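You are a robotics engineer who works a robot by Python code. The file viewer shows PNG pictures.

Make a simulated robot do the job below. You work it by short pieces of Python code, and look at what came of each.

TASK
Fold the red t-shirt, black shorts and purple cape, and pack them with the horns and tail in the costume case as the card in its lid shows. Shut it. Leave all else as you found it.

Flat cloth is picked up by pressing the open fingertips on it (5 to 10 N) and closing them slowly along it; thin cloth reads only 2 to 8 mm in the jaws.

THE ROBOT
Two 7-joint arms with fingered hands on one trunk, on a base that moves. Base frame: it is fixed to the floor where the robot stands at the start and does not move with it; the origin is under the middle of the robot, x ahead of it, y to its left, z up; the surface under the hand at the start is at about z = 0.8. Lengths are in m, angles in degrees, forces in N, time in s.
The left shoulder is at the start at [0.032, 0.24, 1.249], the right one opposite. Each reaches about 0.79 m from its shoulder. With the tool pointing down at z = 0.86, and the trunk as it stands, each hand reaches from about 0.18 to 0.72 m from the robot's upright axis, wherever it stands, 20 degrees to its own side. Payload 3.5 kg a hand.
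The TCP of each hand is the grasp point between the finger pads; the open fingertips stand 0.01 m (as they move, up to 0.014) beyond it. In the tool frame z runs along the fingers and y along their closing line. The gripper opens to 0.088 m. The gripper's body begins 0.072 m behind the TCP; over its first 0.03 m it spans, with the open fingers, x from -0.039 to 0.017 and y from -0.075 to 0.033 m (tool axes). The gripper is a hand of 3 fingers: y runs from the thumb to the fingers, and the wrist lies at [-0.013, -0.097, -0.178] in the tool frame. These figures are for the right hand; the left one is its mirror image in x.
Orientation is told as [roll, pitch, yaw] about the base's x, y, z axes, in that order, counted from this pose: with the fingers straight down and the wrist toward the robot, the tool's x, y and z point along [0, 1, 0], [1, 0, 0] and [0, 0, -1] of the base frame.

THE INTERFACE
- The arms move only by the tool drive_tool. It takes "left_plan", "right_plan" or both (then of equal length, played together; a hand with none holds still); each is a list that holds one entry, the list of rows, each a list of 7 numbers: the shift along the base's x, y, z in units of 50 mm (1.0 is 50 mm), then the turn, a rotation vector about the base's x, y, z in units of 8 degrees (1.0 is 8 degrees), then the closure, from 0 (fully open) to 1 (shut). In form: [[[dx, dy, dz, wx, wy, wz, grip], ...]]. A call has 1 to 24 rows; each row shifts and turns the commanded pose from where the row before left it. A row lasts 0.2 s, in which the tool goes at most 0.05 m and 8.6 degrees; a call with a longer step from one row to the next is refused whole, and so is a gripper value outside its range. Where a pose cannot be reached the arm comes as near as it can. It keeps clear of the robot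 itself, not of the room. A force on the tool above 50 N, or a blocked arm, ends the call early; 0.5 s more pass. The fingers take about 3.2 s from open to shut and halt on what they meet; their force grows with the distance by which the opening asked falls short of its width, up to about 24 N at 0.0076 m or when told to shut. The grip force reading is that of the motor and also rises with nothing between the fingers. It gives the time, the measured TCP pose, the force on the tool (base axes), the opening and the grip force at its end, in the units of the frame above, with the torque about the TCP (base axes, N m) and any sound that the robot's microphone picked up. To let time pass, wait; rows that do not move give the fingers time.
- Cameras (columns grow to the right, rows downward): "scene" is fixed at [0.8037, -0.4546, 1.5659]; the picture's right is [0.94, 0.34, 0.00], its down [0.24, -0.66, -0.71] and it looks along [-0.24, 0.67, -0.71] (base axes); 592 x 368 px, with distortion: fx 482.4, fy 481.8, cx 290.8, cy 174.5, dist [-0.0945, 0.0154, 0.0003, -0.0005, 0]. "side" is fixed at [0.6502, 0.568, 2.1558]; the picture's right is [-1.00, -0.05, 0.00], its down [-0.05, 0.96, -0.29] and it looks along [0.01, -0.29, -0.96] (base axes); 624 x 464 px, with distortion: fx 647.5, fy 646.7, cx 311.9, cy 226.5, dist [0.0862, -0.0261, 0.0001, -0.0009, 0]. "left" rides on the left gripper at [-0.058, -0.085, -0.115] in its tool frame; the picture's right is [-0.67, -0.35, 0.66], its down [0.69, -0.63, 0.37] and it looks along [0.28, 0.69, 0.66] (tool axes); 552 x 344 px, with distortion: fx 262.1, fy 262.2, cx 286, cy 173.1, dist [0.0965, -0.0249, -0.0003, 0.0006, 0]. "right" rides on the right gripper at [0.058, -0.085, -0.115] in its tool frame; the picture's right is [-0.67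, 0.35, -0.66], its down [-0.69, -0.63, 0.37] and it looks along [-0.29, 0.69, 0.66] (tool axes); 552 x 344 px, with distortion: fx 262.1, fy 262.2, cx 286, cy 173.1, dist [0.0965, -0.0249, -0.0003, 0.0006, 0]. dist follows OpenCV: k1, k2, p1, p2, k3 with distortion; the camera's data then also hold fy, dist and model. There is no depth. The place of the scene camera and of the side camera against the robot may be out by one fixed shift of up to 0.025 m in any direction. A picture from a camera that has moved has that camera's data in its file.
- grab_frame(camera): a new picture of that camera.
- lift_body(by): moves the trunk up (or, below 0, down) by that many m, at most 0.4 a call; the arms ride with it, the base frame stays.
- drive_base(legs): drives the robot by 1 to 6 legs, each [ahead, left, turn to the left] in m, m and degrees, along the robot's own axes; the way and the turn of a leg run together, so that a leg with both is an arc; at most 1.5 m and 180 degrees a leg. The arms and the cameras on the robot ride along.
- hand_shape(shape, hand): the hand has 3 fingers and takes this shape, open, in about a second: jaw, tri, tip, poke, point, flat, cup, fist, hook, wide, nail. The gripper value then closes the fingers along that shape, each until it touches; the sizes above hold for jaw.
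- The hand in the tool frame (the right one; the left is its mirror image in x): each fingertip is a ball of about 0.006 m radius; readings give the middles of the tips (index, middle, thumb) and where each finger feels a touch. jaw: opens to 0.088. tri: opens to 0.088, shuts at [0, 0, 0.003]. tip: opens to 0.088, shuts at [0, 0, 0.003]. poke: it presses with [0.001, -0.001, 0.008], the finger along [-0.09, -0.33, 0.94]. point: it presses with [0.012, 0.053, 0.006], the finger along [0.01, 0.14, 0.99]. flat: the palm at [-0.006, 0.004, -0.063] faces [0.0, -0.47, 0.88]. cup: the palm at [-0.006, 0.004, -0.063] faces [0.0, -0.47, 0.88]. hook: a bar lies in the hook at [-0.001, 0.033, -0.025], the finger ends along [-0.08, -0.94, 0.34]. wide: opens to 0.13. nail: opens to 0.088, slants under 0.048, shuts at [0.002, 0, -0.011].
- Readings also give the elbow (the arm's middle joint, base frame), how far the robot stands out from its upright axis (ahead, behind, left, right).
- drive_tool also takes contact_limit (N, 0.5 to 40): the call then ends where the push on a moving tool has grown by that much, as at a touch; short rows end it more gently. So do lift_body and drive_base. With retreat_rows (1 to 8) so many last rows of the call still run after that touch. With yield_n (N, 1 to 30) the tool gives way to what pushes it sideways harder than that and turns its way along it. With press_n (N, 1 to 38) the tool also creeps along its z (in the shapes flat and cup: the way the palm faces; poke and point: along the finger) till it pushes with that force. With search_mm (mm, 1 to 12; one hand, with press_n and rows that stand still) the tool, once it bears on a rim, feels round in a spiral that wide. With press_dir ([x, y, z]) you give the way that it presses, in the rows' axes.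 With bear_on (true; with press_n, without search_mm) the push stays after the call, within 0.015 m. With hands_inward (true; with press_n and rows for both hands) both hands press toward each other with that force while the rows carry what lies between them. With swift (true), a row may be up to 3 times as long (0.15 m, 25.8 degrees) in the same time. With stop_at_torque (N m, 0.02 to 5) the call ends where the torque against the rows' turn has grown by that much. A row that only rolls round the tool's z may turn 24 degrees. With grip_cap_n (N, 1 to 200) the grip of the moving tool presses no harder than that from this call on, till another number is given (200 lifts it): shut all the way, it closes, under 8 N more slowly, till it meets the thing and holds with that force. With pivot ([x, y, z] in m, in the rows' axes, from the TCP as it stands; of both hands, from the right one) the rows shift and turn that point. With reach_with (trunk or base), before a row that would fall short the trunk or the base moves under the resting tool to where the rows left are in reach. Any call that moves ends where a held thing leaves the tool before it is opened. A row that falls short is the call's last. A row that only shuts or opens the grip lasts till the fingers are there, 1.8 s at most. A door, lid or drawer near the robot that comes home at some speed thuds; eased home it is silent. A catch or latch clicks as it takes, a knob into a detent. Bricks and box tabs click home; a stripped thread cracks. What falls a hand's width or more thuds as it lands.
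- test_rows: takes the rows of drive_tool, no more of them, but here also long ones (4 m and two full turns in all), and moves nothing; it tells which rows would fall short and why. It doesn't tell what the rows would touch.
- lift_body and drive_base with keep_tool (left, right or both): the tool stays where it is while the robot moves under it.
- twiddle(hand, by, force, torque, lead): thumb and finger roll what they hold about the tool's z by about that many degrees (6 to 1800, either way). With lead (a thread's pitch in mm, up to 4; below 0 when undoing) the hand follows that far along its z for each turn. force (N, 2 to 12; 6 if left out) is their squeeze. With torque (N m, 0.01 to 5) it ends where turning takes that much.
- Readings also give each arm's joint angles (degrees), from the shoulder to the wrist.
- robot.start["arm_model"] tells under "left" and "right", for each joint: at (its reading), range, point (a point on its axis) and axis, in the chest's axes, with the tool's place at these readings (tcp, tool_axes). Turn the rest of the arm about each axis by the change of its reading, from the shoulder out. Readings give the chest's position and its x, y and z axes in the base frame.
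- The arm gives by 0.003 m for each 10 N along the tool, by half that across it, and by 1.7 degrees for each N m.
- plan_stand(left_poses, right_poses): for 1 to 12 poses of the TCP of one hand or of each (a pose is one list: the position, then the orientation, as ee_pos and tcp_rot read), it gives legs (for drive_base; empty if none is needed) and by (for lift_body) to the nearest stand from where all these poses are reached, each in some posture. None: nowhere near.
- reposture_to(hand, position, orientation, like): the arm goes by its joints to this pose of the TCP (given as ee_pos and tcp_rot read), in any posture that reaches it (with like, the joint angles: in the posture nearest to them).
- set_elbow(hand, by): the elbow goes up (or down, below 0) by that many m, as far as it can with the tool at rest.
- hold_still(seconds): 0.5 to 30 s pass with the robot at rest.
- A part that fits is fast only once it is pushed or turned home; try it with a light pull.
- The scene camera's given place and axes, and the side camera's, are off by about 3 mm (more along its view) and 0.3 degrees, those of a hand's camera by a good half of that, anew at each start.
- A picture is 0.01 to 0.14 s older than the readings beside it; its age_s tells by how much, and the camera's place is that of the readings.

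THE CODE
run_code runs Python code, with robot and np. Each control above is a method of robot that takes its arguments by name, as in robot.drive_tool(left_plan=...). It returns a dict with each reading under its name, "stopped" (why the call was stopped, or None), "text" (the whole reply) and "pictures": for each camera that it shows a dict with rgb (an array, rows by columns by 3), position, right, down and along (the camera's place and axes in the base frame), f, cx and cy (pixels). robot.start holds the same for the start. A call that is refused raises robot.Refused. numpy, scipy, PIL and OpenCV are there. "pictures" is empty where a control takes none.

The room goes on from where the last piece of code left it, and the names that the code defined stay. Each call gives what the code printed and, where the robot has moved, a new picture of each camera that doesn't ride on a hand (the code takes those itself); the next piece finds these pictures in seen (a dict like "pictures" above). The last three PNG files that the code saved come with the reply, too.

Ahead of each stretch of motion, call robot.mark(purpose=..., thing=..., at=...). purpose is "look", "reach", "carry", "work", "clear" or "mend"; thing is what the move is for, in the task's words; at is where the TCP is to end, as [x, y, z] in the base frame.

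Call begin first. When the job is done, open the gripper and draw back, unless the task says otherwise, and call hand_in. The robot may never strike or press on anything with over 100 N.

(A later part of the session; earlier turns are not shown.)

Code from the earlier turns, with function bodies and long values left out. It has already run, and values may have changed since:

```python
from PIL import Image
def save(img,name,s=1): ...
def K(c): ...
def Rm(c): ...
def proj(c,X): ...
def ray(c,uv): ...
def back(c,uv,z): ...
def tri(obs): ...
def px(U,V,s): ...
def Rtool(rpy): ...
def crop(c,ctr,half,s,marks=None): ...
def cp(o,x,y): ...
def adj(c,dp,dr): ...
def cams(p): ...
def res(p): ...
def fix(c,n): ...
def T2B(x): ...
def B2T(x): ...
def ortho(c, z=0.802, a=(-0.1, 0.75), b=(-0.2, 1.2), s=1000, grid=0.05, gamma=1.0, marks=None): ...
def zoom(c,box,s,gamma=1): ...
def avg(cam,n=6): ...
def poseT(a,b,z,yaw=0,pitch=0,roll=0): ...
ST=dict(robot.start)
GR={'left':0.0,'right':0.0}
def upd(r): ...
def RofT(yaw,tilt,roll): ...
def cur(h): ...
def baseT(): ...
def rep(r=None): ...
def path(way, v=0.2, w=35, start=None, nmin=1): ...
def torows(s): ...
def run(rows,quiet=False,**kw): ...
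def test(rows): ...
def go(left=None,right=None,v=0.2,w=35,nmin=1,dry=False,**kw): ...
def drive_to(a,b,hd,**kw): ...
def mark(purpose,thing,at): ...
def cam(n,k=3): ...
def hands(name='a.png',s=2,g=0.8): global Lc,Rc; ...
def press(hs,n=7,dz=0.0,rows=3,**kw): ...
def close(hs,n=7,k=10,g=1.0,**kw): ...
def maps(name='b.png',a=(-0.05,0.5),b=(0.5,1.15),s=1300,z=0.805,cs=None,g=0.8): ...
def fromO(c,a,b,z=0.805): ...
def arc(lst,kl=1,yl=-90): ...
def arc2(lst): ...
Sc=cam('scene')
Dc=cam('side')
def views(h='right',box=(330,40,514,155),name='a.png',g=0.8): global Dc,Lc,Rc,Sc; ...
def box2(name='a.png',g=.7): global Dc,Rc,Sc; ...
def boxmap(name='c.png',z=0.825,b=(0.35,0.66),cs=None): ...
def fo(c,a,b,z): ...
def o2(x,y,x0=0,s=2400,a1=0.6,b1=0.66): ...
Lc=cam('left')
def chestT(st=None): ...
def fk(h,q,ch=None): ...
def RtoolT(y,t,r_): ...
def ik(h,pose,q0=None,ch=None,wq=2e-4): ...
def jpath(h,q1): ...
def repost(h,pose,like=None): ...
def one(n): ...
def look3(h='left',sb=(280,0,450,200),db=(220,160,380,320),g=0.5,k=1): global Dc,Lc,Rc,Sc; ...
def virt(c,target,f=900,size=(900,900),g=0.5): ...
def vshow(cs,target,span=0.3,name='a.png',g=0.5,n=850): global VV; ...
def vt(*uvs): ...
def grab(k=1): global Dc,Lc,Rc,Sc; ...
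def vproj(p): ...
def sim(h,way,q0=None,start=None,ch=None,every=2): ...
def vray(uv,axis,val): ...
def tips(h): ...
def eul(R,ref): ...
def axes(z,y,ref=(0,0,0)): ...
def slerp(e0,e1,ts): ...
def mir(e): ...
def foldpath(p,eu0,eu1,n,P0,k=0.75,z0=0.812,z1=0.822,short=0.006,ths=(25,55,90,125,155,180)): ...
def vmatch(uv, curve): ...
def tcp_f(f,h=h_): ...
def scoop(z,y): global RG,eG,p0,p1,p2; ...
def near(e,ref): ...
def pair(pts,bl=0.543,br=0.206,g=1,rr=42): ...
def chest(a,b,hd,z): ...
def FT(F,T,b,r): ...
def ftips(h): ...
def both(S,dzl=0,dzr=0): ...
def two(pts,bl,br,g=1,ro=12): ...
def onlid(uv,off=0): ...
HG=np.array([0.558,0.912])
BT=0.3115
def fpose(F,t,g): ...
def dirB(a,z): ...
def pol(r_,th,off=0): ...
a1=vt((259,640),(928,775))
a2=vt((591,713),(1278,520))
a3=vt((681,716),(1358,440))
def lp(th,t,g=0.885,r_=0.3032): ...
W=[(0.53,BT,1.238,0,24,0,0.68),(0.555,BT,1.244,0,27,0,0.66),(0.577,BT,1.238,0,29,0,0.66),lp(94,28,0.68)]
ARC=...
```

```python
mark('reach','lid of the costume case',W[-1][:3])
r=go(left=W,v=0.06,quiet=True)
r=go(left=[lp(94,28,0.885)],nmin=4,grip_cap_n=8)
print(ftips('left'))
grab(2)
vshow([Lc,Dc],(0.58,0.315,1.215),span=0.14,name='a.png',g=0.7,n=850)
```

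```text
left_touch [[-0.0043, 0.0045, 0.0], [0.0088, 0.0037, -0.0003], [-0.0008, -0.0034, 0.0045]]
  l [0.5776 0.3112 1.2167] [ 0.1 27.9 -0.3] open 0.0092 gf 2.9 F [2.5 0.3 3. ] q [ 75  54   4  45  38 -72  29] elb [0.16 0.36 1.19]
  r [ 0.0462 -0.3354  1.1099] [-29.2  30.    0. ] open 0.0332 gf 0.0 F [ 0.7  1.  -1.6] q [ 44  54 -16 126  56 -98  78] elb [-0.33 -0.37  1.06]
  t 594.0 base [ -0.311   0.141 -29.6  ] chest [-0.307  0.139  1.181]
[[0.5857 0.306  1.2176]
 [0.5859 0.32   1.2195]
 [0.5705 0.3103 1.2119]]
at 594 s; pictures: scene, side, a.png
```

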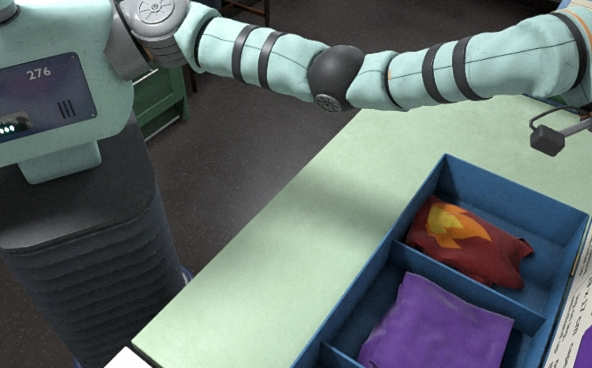

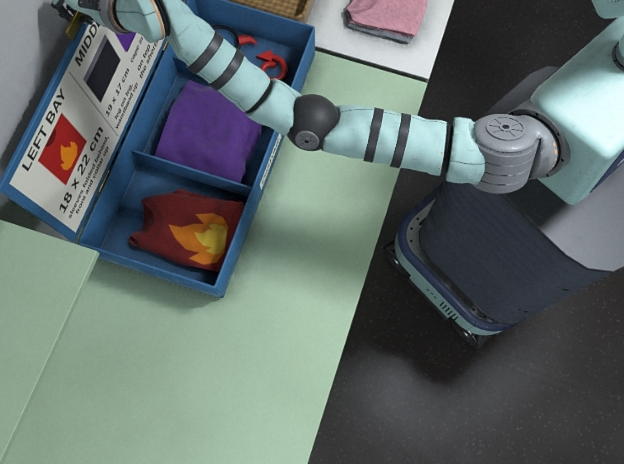

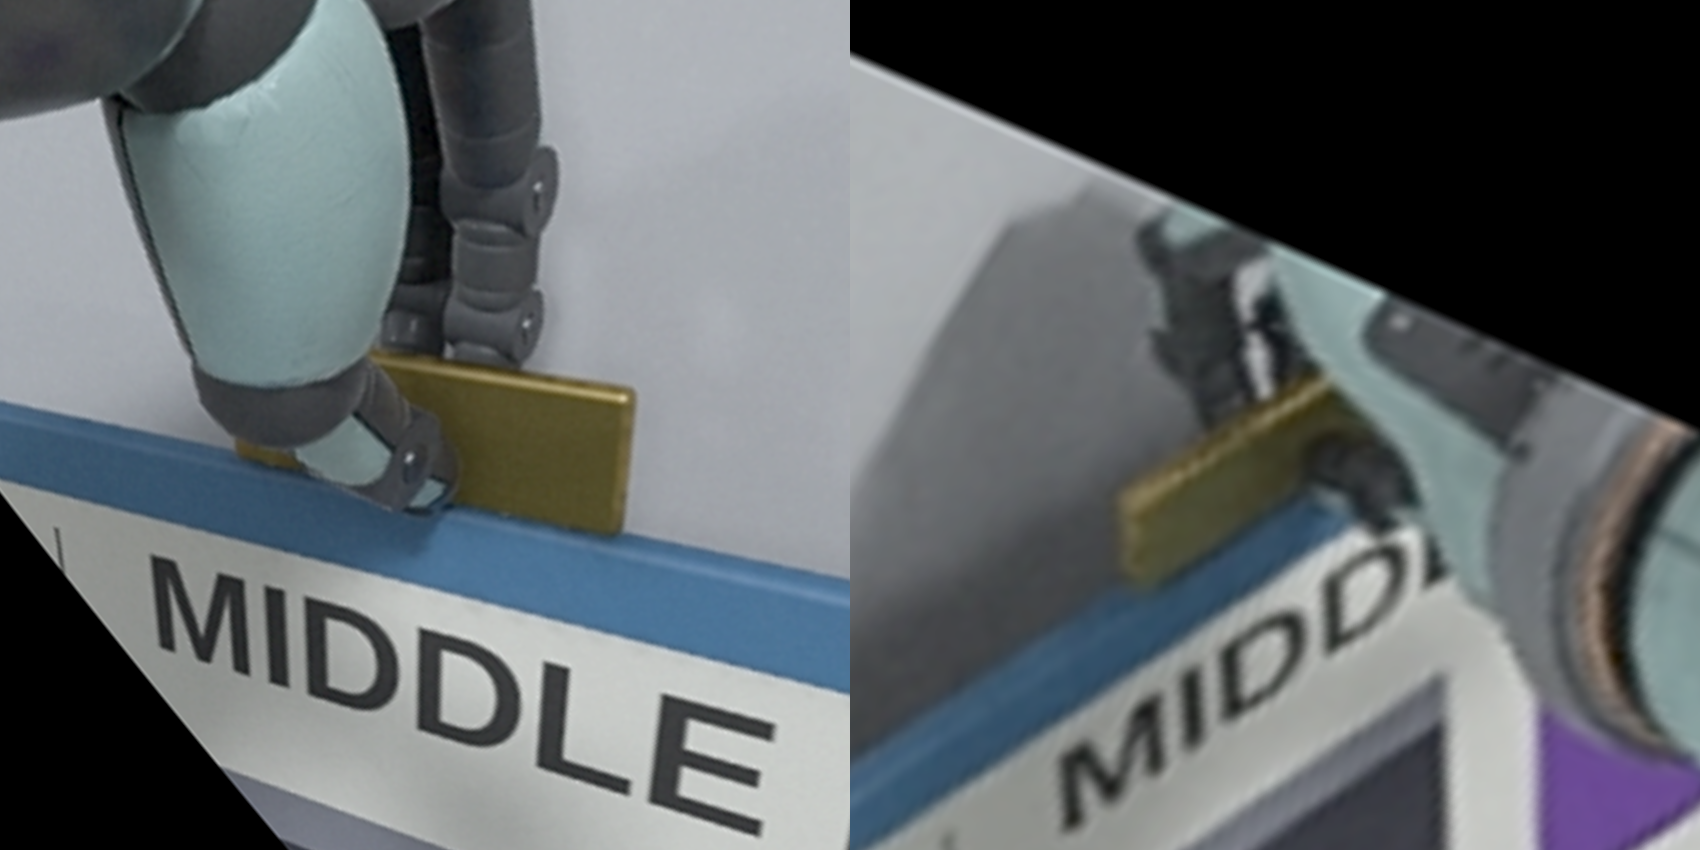

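```python
mark('work','lid of the costume case',(0.252,0.3115,0.912))
r=go(left=ARC[:7],v=0.1)
print(ftips('left'))
grab(1)
vshow([Lc,Sc],cur('left')[:3],span=0.16,name='a.png',g=0.7,n=850)
```

```text
STOPPED: stopped in row 4 (left hand): the held thing left the tool; the commanded pose is now the measured one
  left_touch [None, None, [-0.0003, -0.0071, 0.004]]
  l [0.5162 0.3119 1.2159] [-0.1 28.4  0.1] open 0.0116 gf 0.2 F [ 0.8  1.6 -0.4] q [ 61  54  11  73  44 -91  42] elb [0.15 0.39 1.13]
  r [ 0.0459 -0.3351  1.1101] [-29.2  30.   -0.1] open 0.0332 gf 0.0 F [ 0.7  1.  -1.5] q [ 44  54 -16 126  56 -98  78] elb [-0.33 -0.37  1.06]
  t 595.1 base [ -0.311   0.141 -29.6  ] chest [-0.308  0.14   1.181]
[[0.5267 0.3069 1.2185]
 [0.5273 0.3203 1.2185]
 [0.5072 0.3124 1.2078]]
at 595 s; pictures: scene, side, a.png
```

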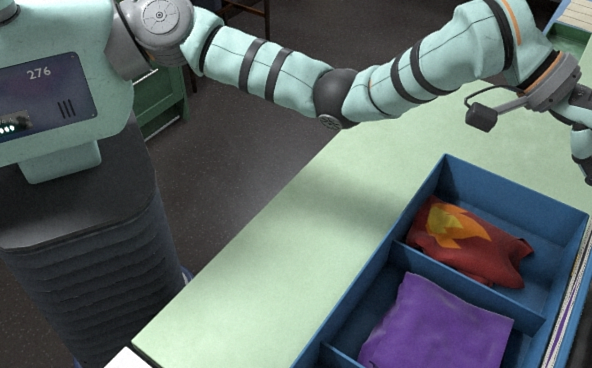

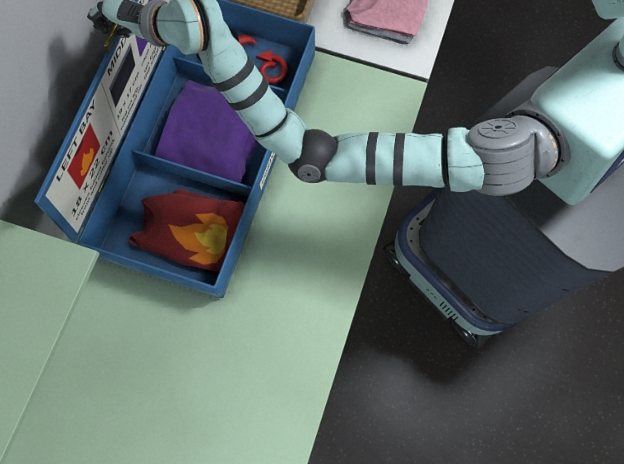

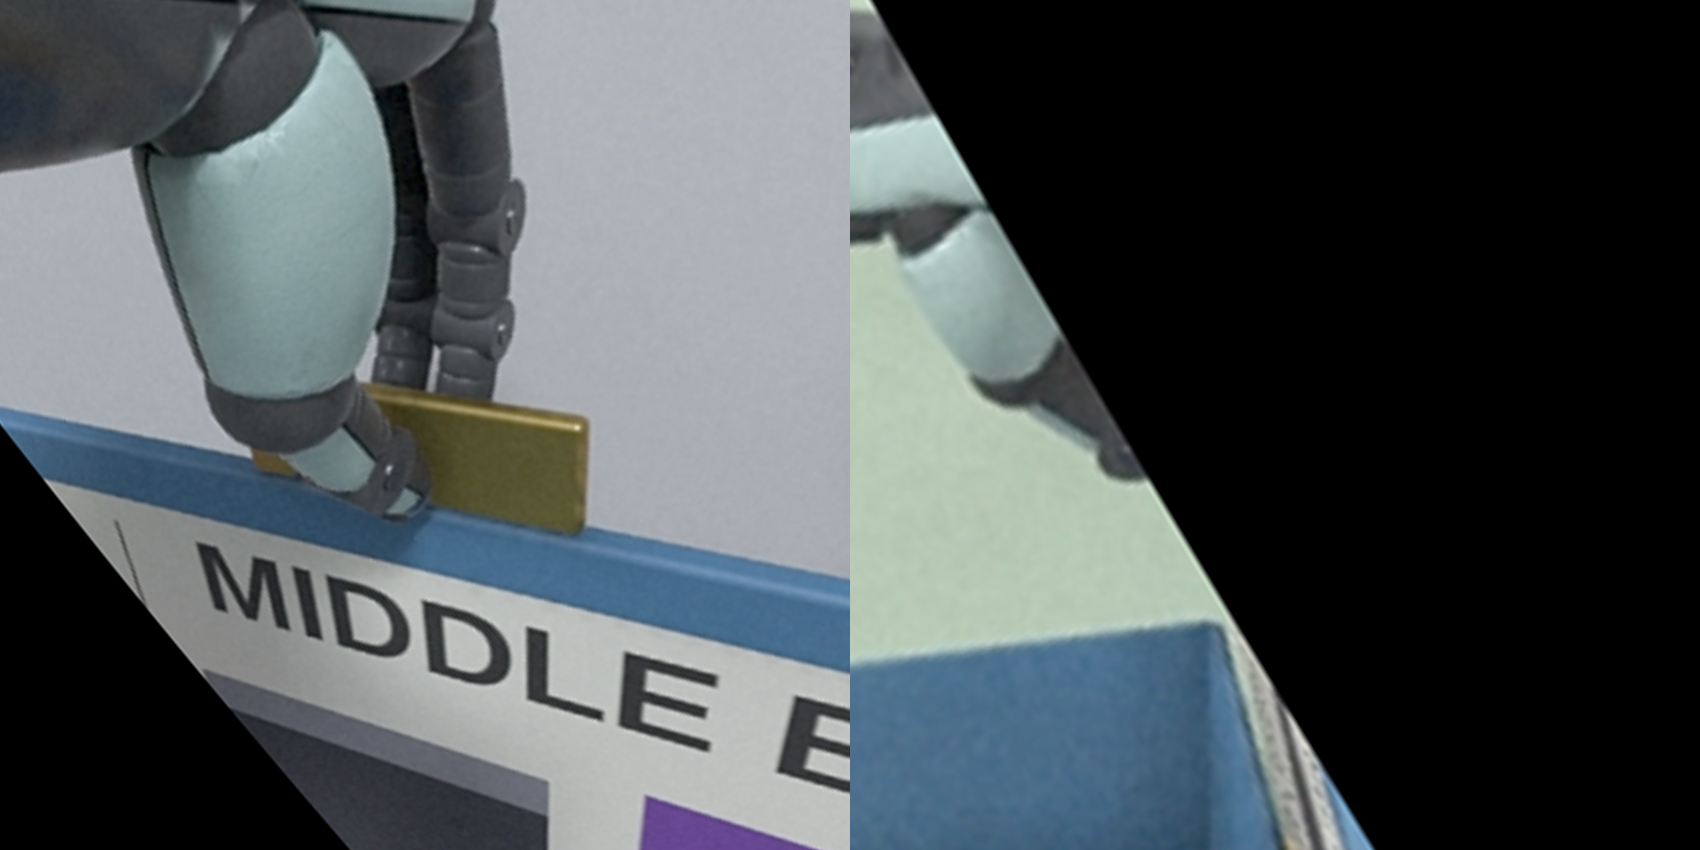

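```python
GR['left']=0.885
r=go(left=ARC[2:9],v=0.1)
print(ftips('left'))
grab(1)
vshow([Lc,Sc],cur('left')[:3],span=0.16,name='a.png',g=0.7,n=850)
```

```text
left_touch [None, None, [-0.0002, -0.0066, 0.0019]]
  l [0.2928 0.3117 1.0657] [-0.1 52.1  0.3] open 0.0108 gf 0.1 F [ 0.4  0.2 -0.7] q [ -1  31  18 139   8 -70  57] elb [-0.08  0.47  0.92]
  r [ 0.0457 -0.3352  1.1098] [-29.2  30.    0. ] open 0.0332 gf 0.0 F [ 1.   0.5 -1.8] q [ 44  54 -16 126  56 -98  78] elb [-0.33 -0.37  1.06]
  t 598.4 base [ -0.311   0.141 -29.6  ] chest [-0.309  0.14   1.181]
[[0.3013 0.3067 1.0722]
 [0.3019 0.3201 1.0726]
 [0.2871 0.31   1.0549]]
at 598 s; pictures: scene, side, a.png
```

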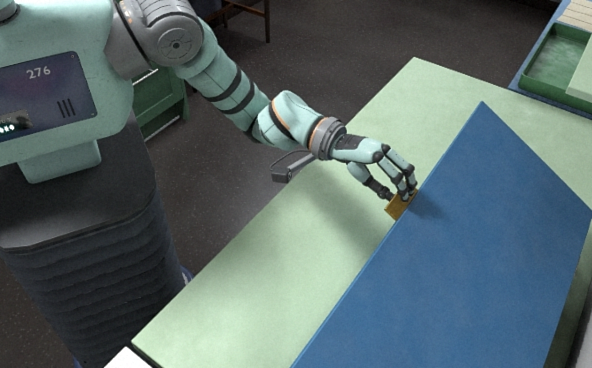

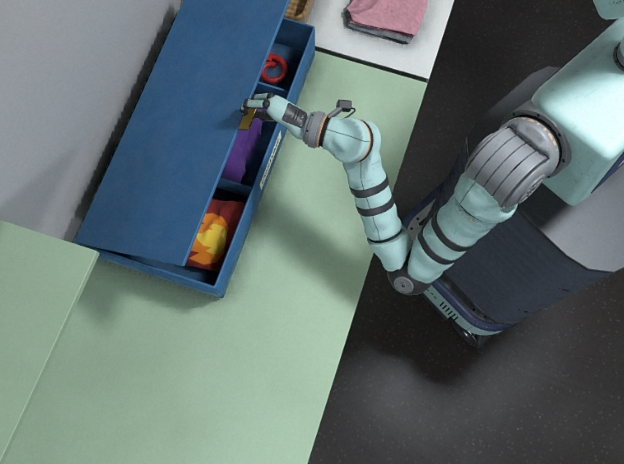

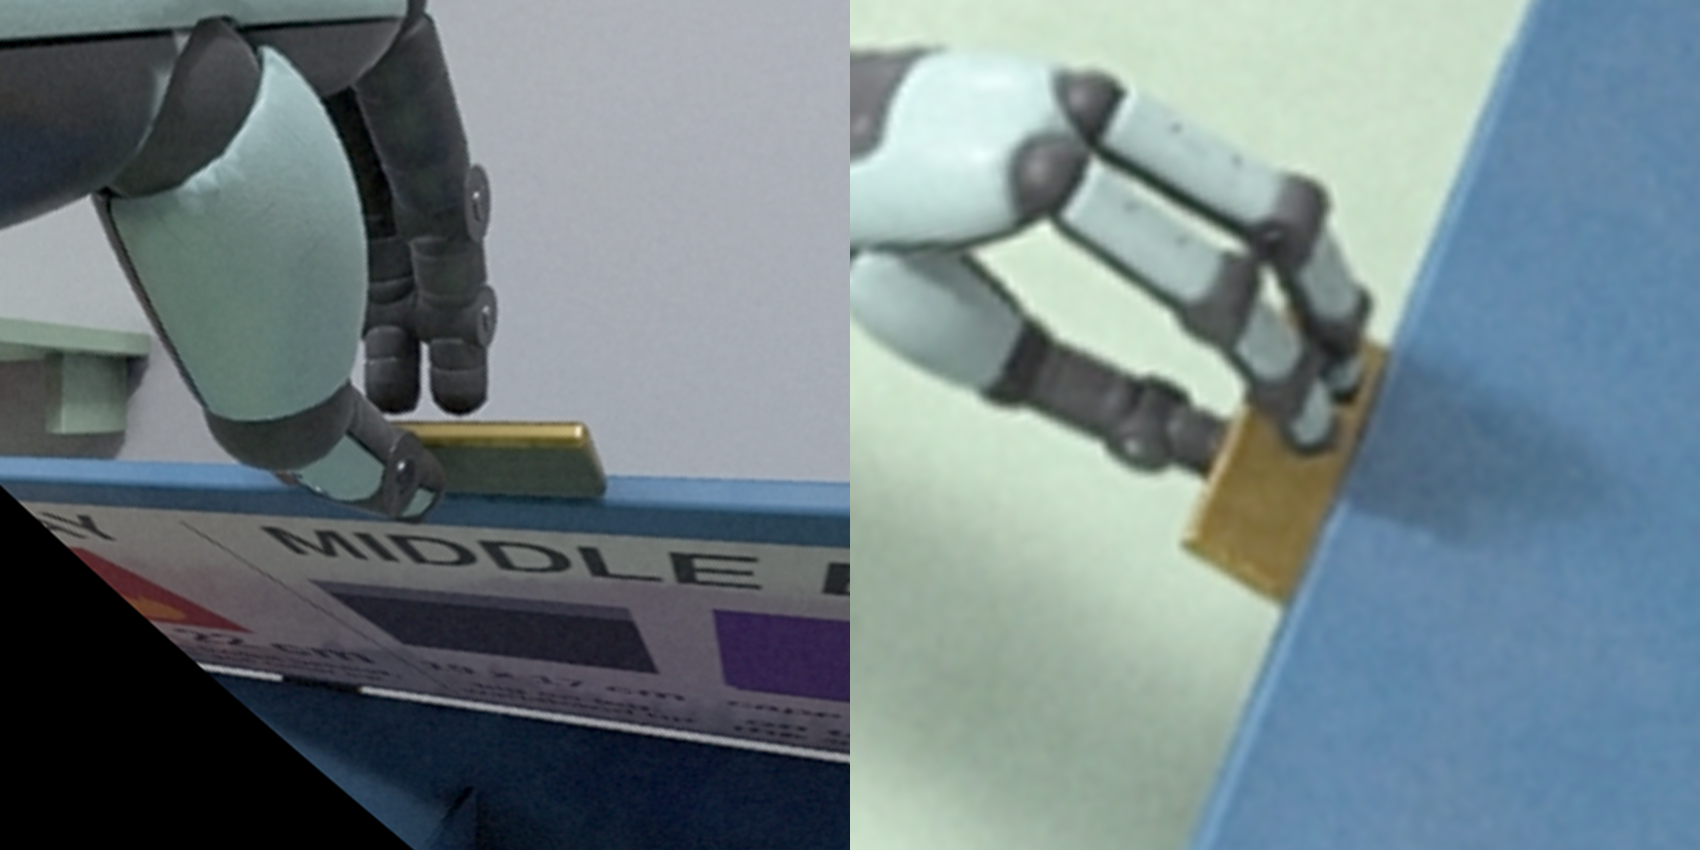

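```python
r=go(left=ARC[9:]+[lp(3,68.5)],v=0.08)
r=go(left=[lp(-1.3,70)],v=0.015,contact_limit=6)
print(ftips('left'));print([l for l in r['text'].split('\n') if 'sound' in l or 'click' in l or 'thud' in l])
grab(2)
vshow([Lc,Sc],cur('left')[:3],span=0.16,name='a.png',g=0.7,n=850)
```

```text
left_touch [None, None, [0.0, -0.0075, -0.0002]]
  l [0.2526 0.3113 0.9281] [-0.4 68.3  0.1] open 0.0113 gf 0.0 F [1.5 0.1 1.2] q [-17   5  12 119 -99 -21 117] elb [-0.23  0.41  0.89]
  r [ 0.046  -0.3352  1.1097] [-29.2  30.   -0.1] open 0.0332 gf 0.1 F [ 0.2  0.8 -0.7] q [ 44  54 -16 126  56 -98  78] elb [-0.33 -0.37  1.06]
  t 600.8 base [ -0.311   0.141 -29.6  ] chest [-0.309  0.141  1.181]
  left_touch [[-0.0056, 0.0103, 0.0049], [0.0085, 0.0096, 0.0053], None]
  l [0.2505 0.3102 0.9094] [ 0.2 70.2 -0. ] open 0.0108 gf 0.1 F [-0.5  0.9  8.2] q [-18  13   5 114 -99 -35 128] elb [-0.21  0.44  0.9 ]
  r [ 0.045  -0.336   1.1098] [-29.3  30.1  -0. ] open 0.0332 gf 0.1 F [ 0.4  1.1 -0.9] q [ 44  54 -16 126  55 -98  78] elb [-0.33 -0.37  1.06]
  t 603.1 base [ -0.311   0.141 -29.5  ] chest [-0.311  0.14   1.181]
[[0.259  0.3055 0.9204]
 [0.2589 0.3187 0.9199]
 [0.2488 0.3101 0.8976]]
[]
at 603 s; pictures: scene, side, a.png
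```

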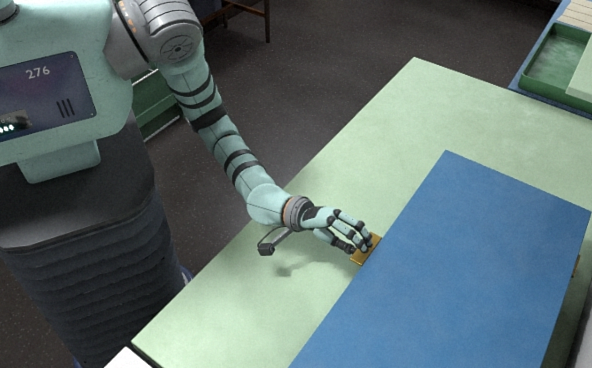

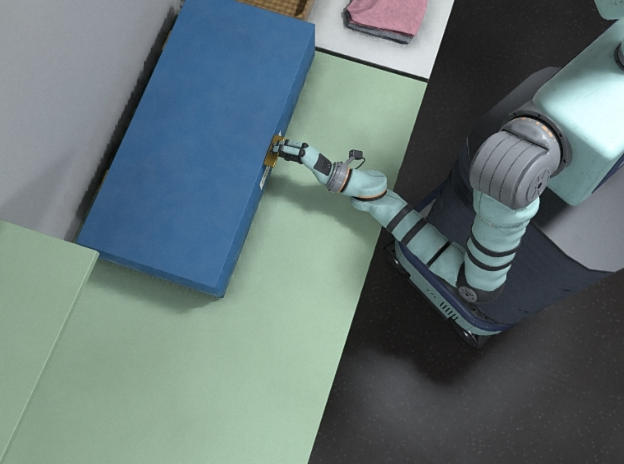

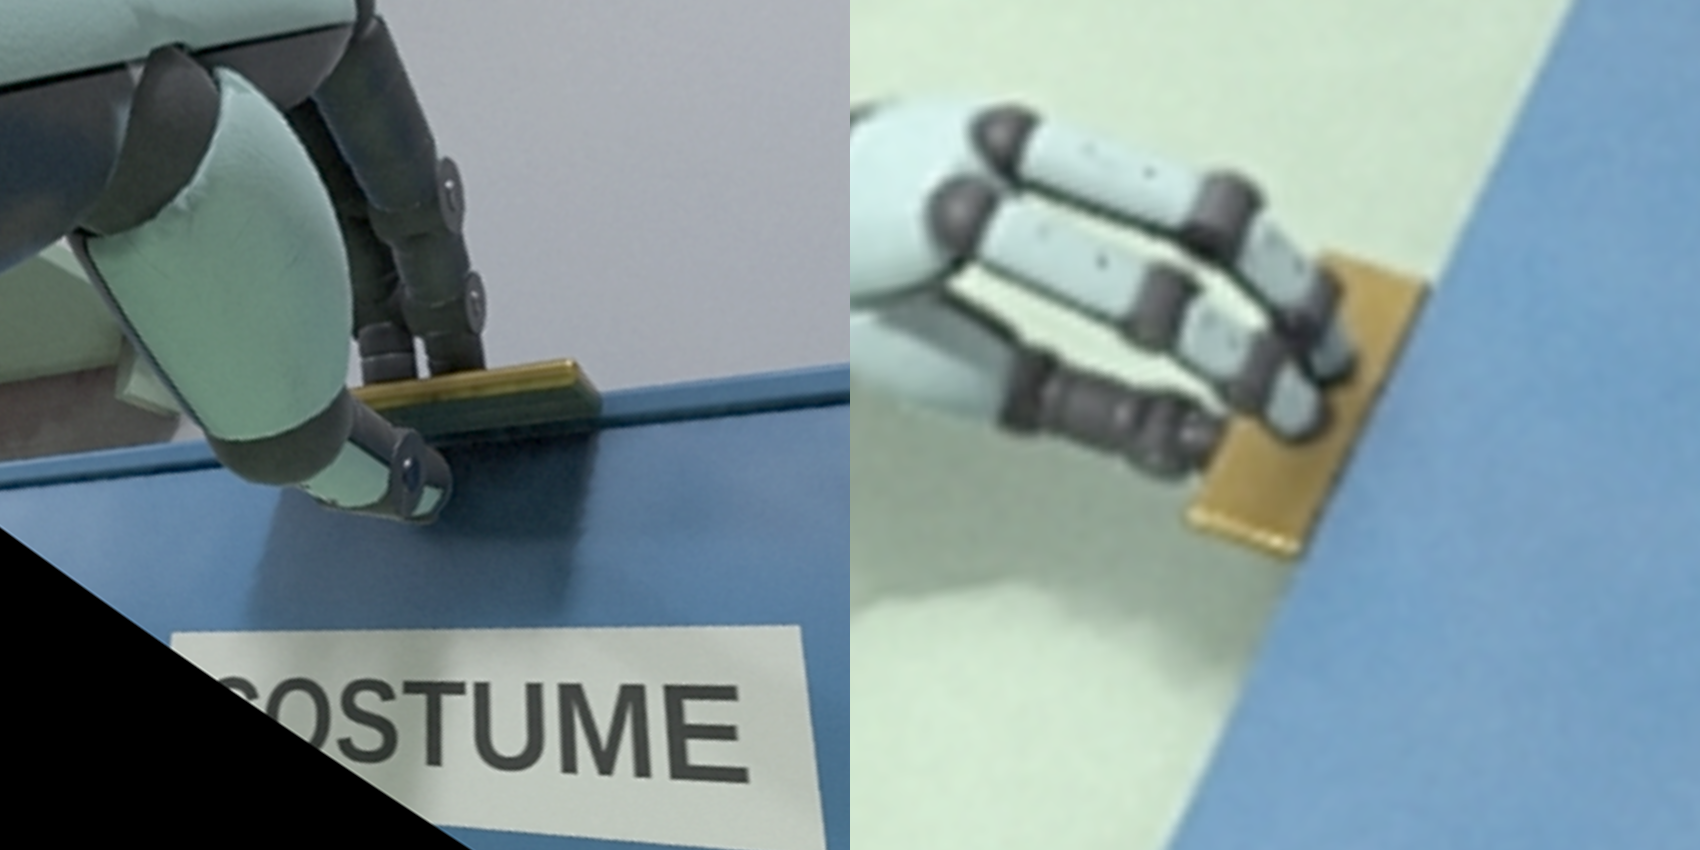

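```python
mark('clear','costume case',(0.2,0.33,0.925))
pr=cur('right')
WL=[(0.244,BT,0.908,0,70,0,0.72),(0.215,0.318,0.908,0,68,0,0.45),(0.195,0.335,0.915,0,62,0,0.0)]
WR=[tuple(pr[:6])+(g_,) for g_ in (0.45,0.25,0.0)]
if go(left=WL,right=WR,dry=True):
    r=go(left=WL,right=WR,nmin=11,grip_cap_n=200)
    grab(3)
    vshow([Lc,Sc,Dc],(0.27,0.33,0.908),span=0.3,name='a.png',g=0.7,n=800)
    vshow([Dc],(0.41,0.62,0.908),span=0.36,name='b.png',g=0.6,n=900)
```

```text
TEST n=3 k=1 ['every row is in reach']
  l [0.1971 0.3361 0.9119] [ 0.3 62.1 -0.3] open 0.0815 gf 0.0 F [1.2 0.8 1.2] q [-30  13   5 127 -83 -31 113] elb [-0.27  0.47  0.93]
  r [ 0.0454 -0.3365  1.1092] [-29.2  30.    0. ] open 0.0815 gf 0.0 F [ 0.4  0.6 -0.2] q [ 44  54 -16 126  55 -97  78] elb [-0.33 -0.37  1.06]
  t 606.4 base [ -0.311   0.141 -29.6  ] chest [-0.31   0.14   1.181]
at 608 s; pictures: scene, side, a.png, b.png
```

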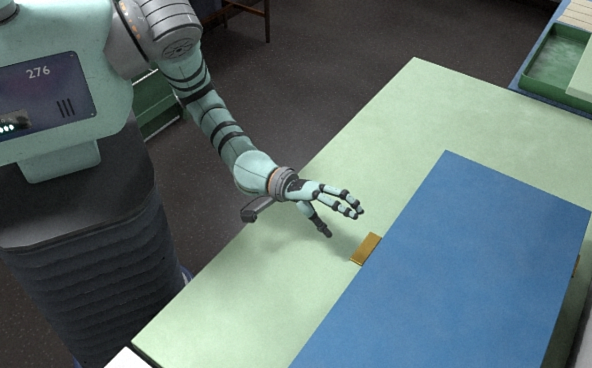

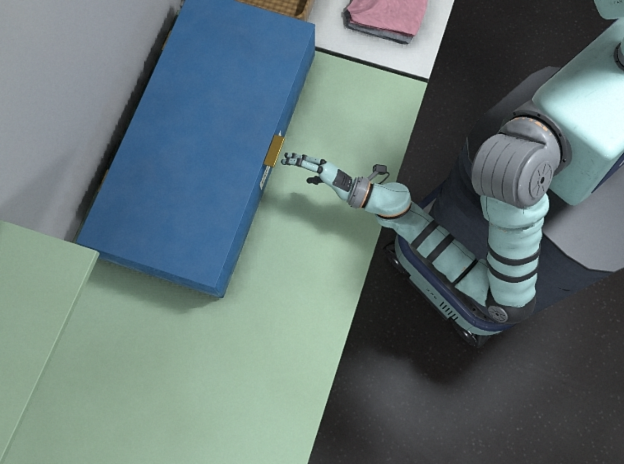

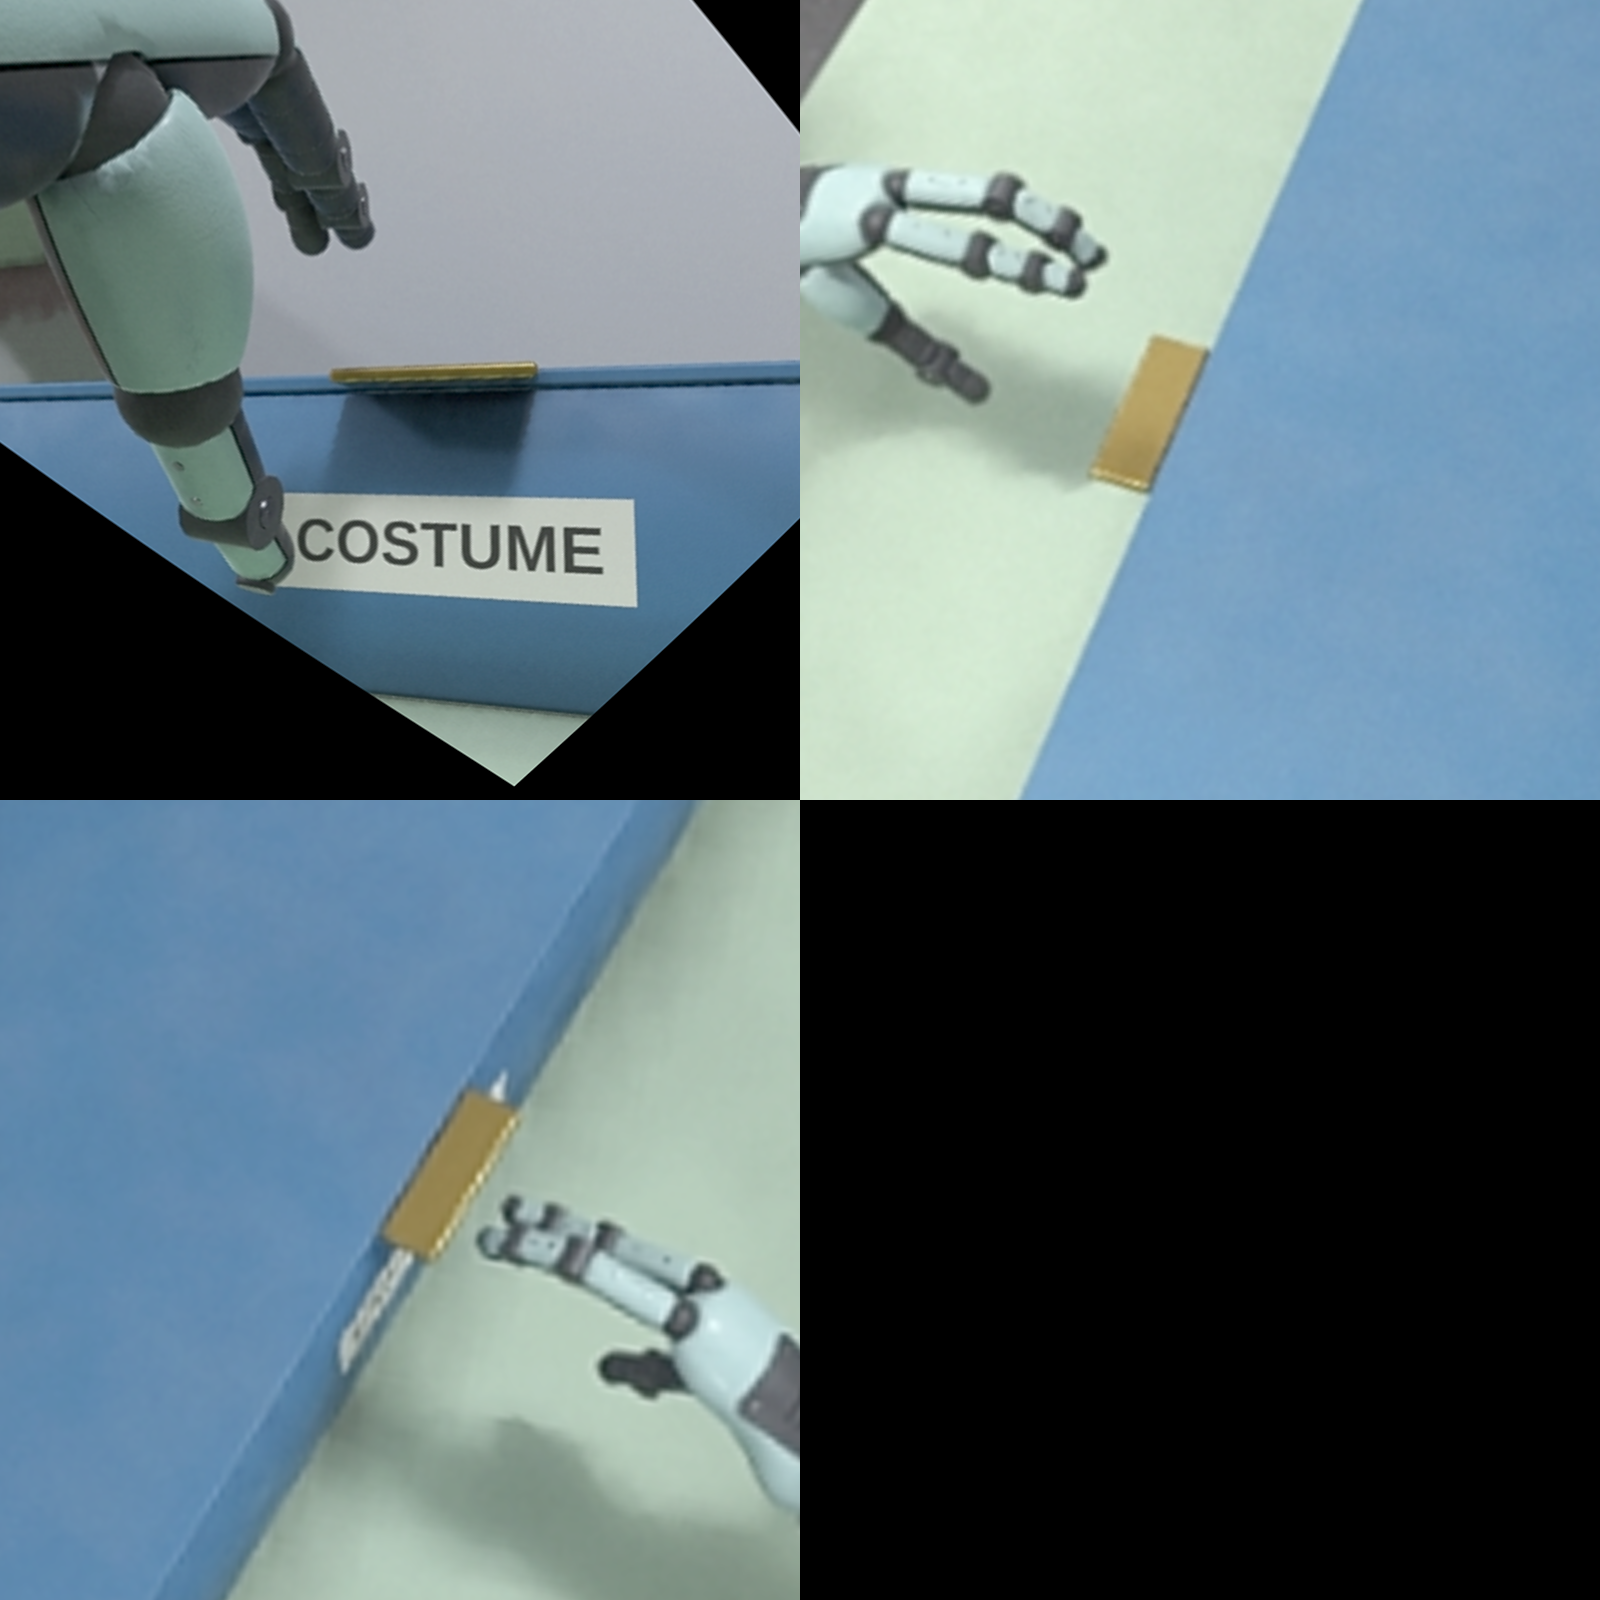

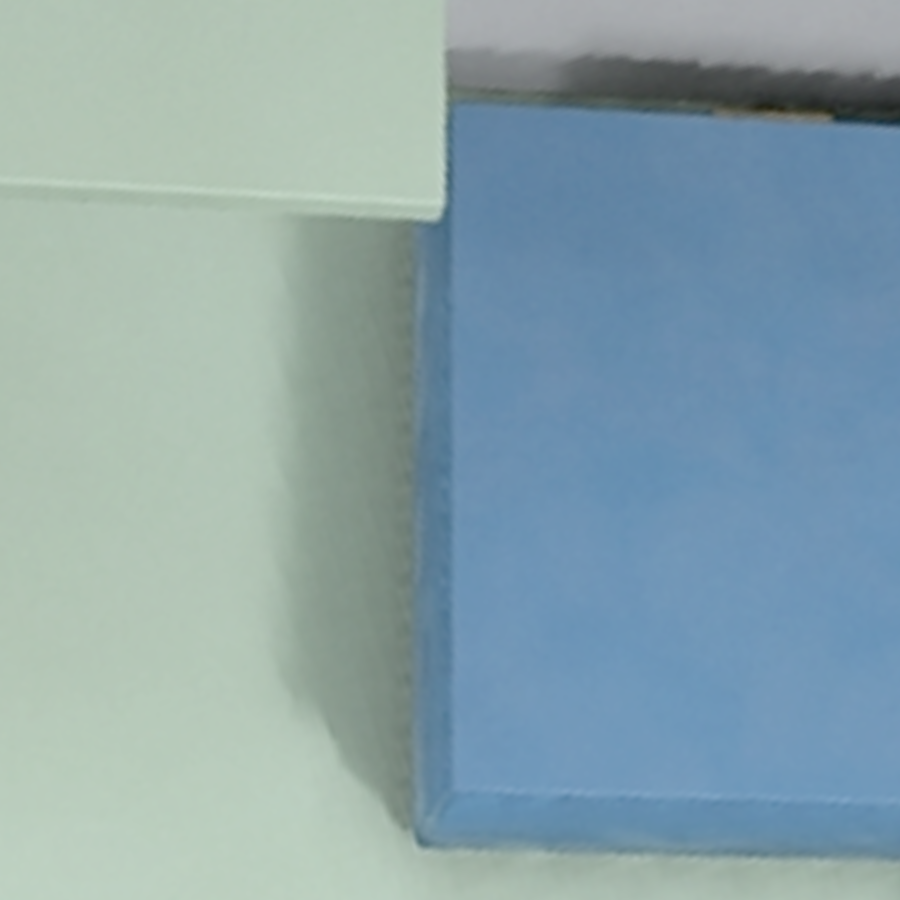

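```python
mark('clear','costume case',(0.09,0.336,0.912))
r=drive_to(-0.42,0.14,baseT()[2])
grab(2)
maps('b.png',a=(-0.05,0.65),b=(-0.25,1.15),s=620,z=0.80,cs=(Dc,Sc),g=0.8)
s0=robot.start['pictures']
W_=Image.new('RGB',(1248,464));W_.paste(Image.fromarray(np.asarray(s0['side']['rgb']).astype('uint8')),(0,0));W_.paste(Image.fromarray(np.asarray(Dc['rgb']).astype('uint8')),(624,0));W_.save('a.png')
```

```text
l [0.0859 0.3353 0.9135] [ 0.3 62.1 -0.3] open 0.0815 gf 0.0 F [1.1 1.  1.7] q [-30  13   5 127 -82 -31 112] elb [-0.38  0.46  0.93]
  r [-0.0668 -0.3371  1.1106] [-29.3  30.2   0.1] open 0.0815 gf 0.1 F [ 0.   1.  -0.1] q [ 44  54 -16 126  55 -97  78] elb [-0.44 -0.37  1.06]
  t 610.3 base [ -0.421   0.143 -29.8  ] chest [-0.422  0.14   1.182]
at 612 s; pictures: scene, side, b.png, a.png
```

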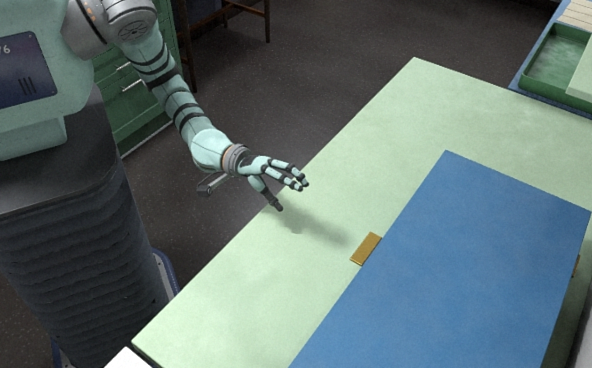

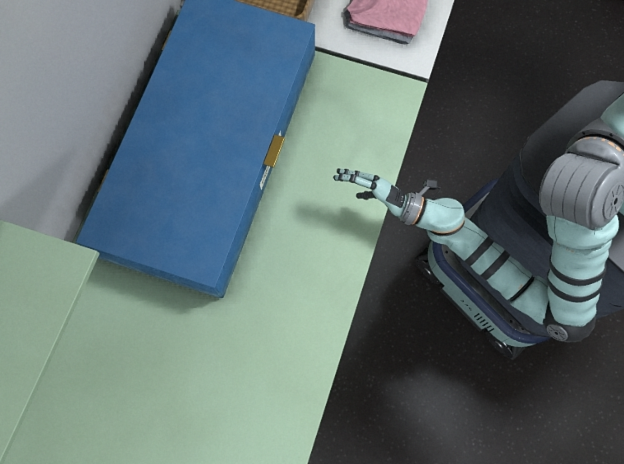

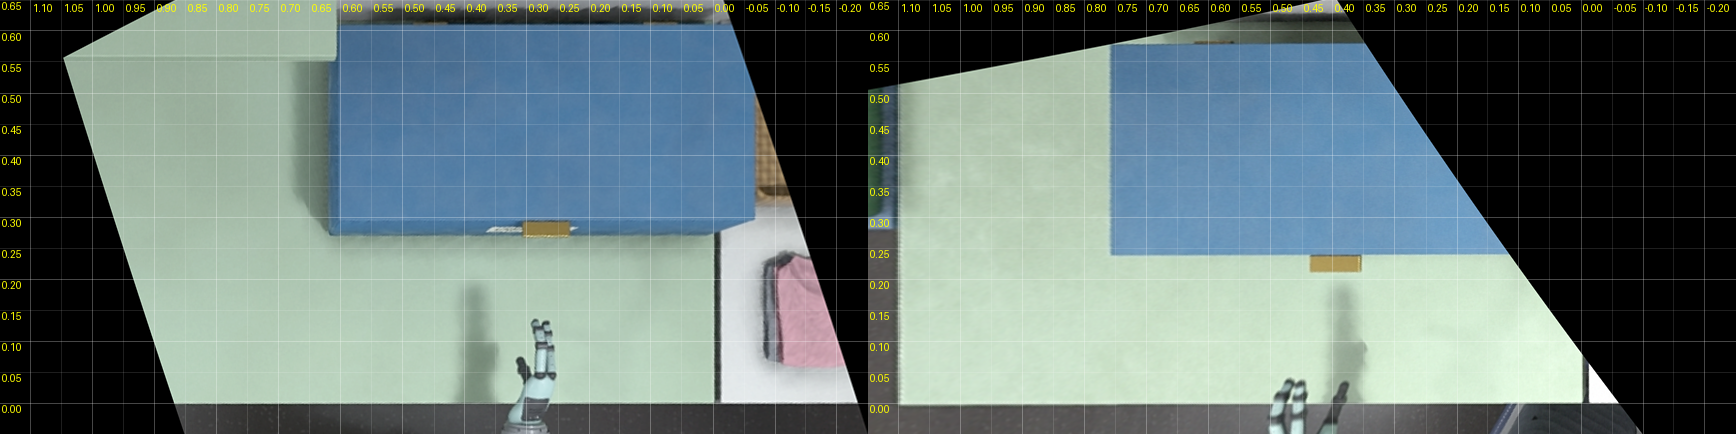

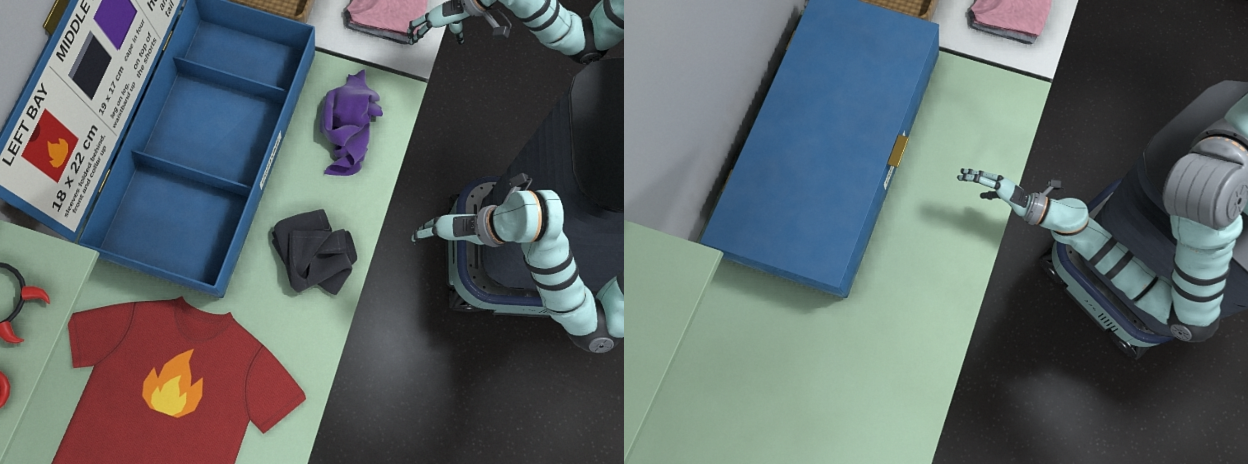

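Request:
hand_in()

```text
Handed in.
```

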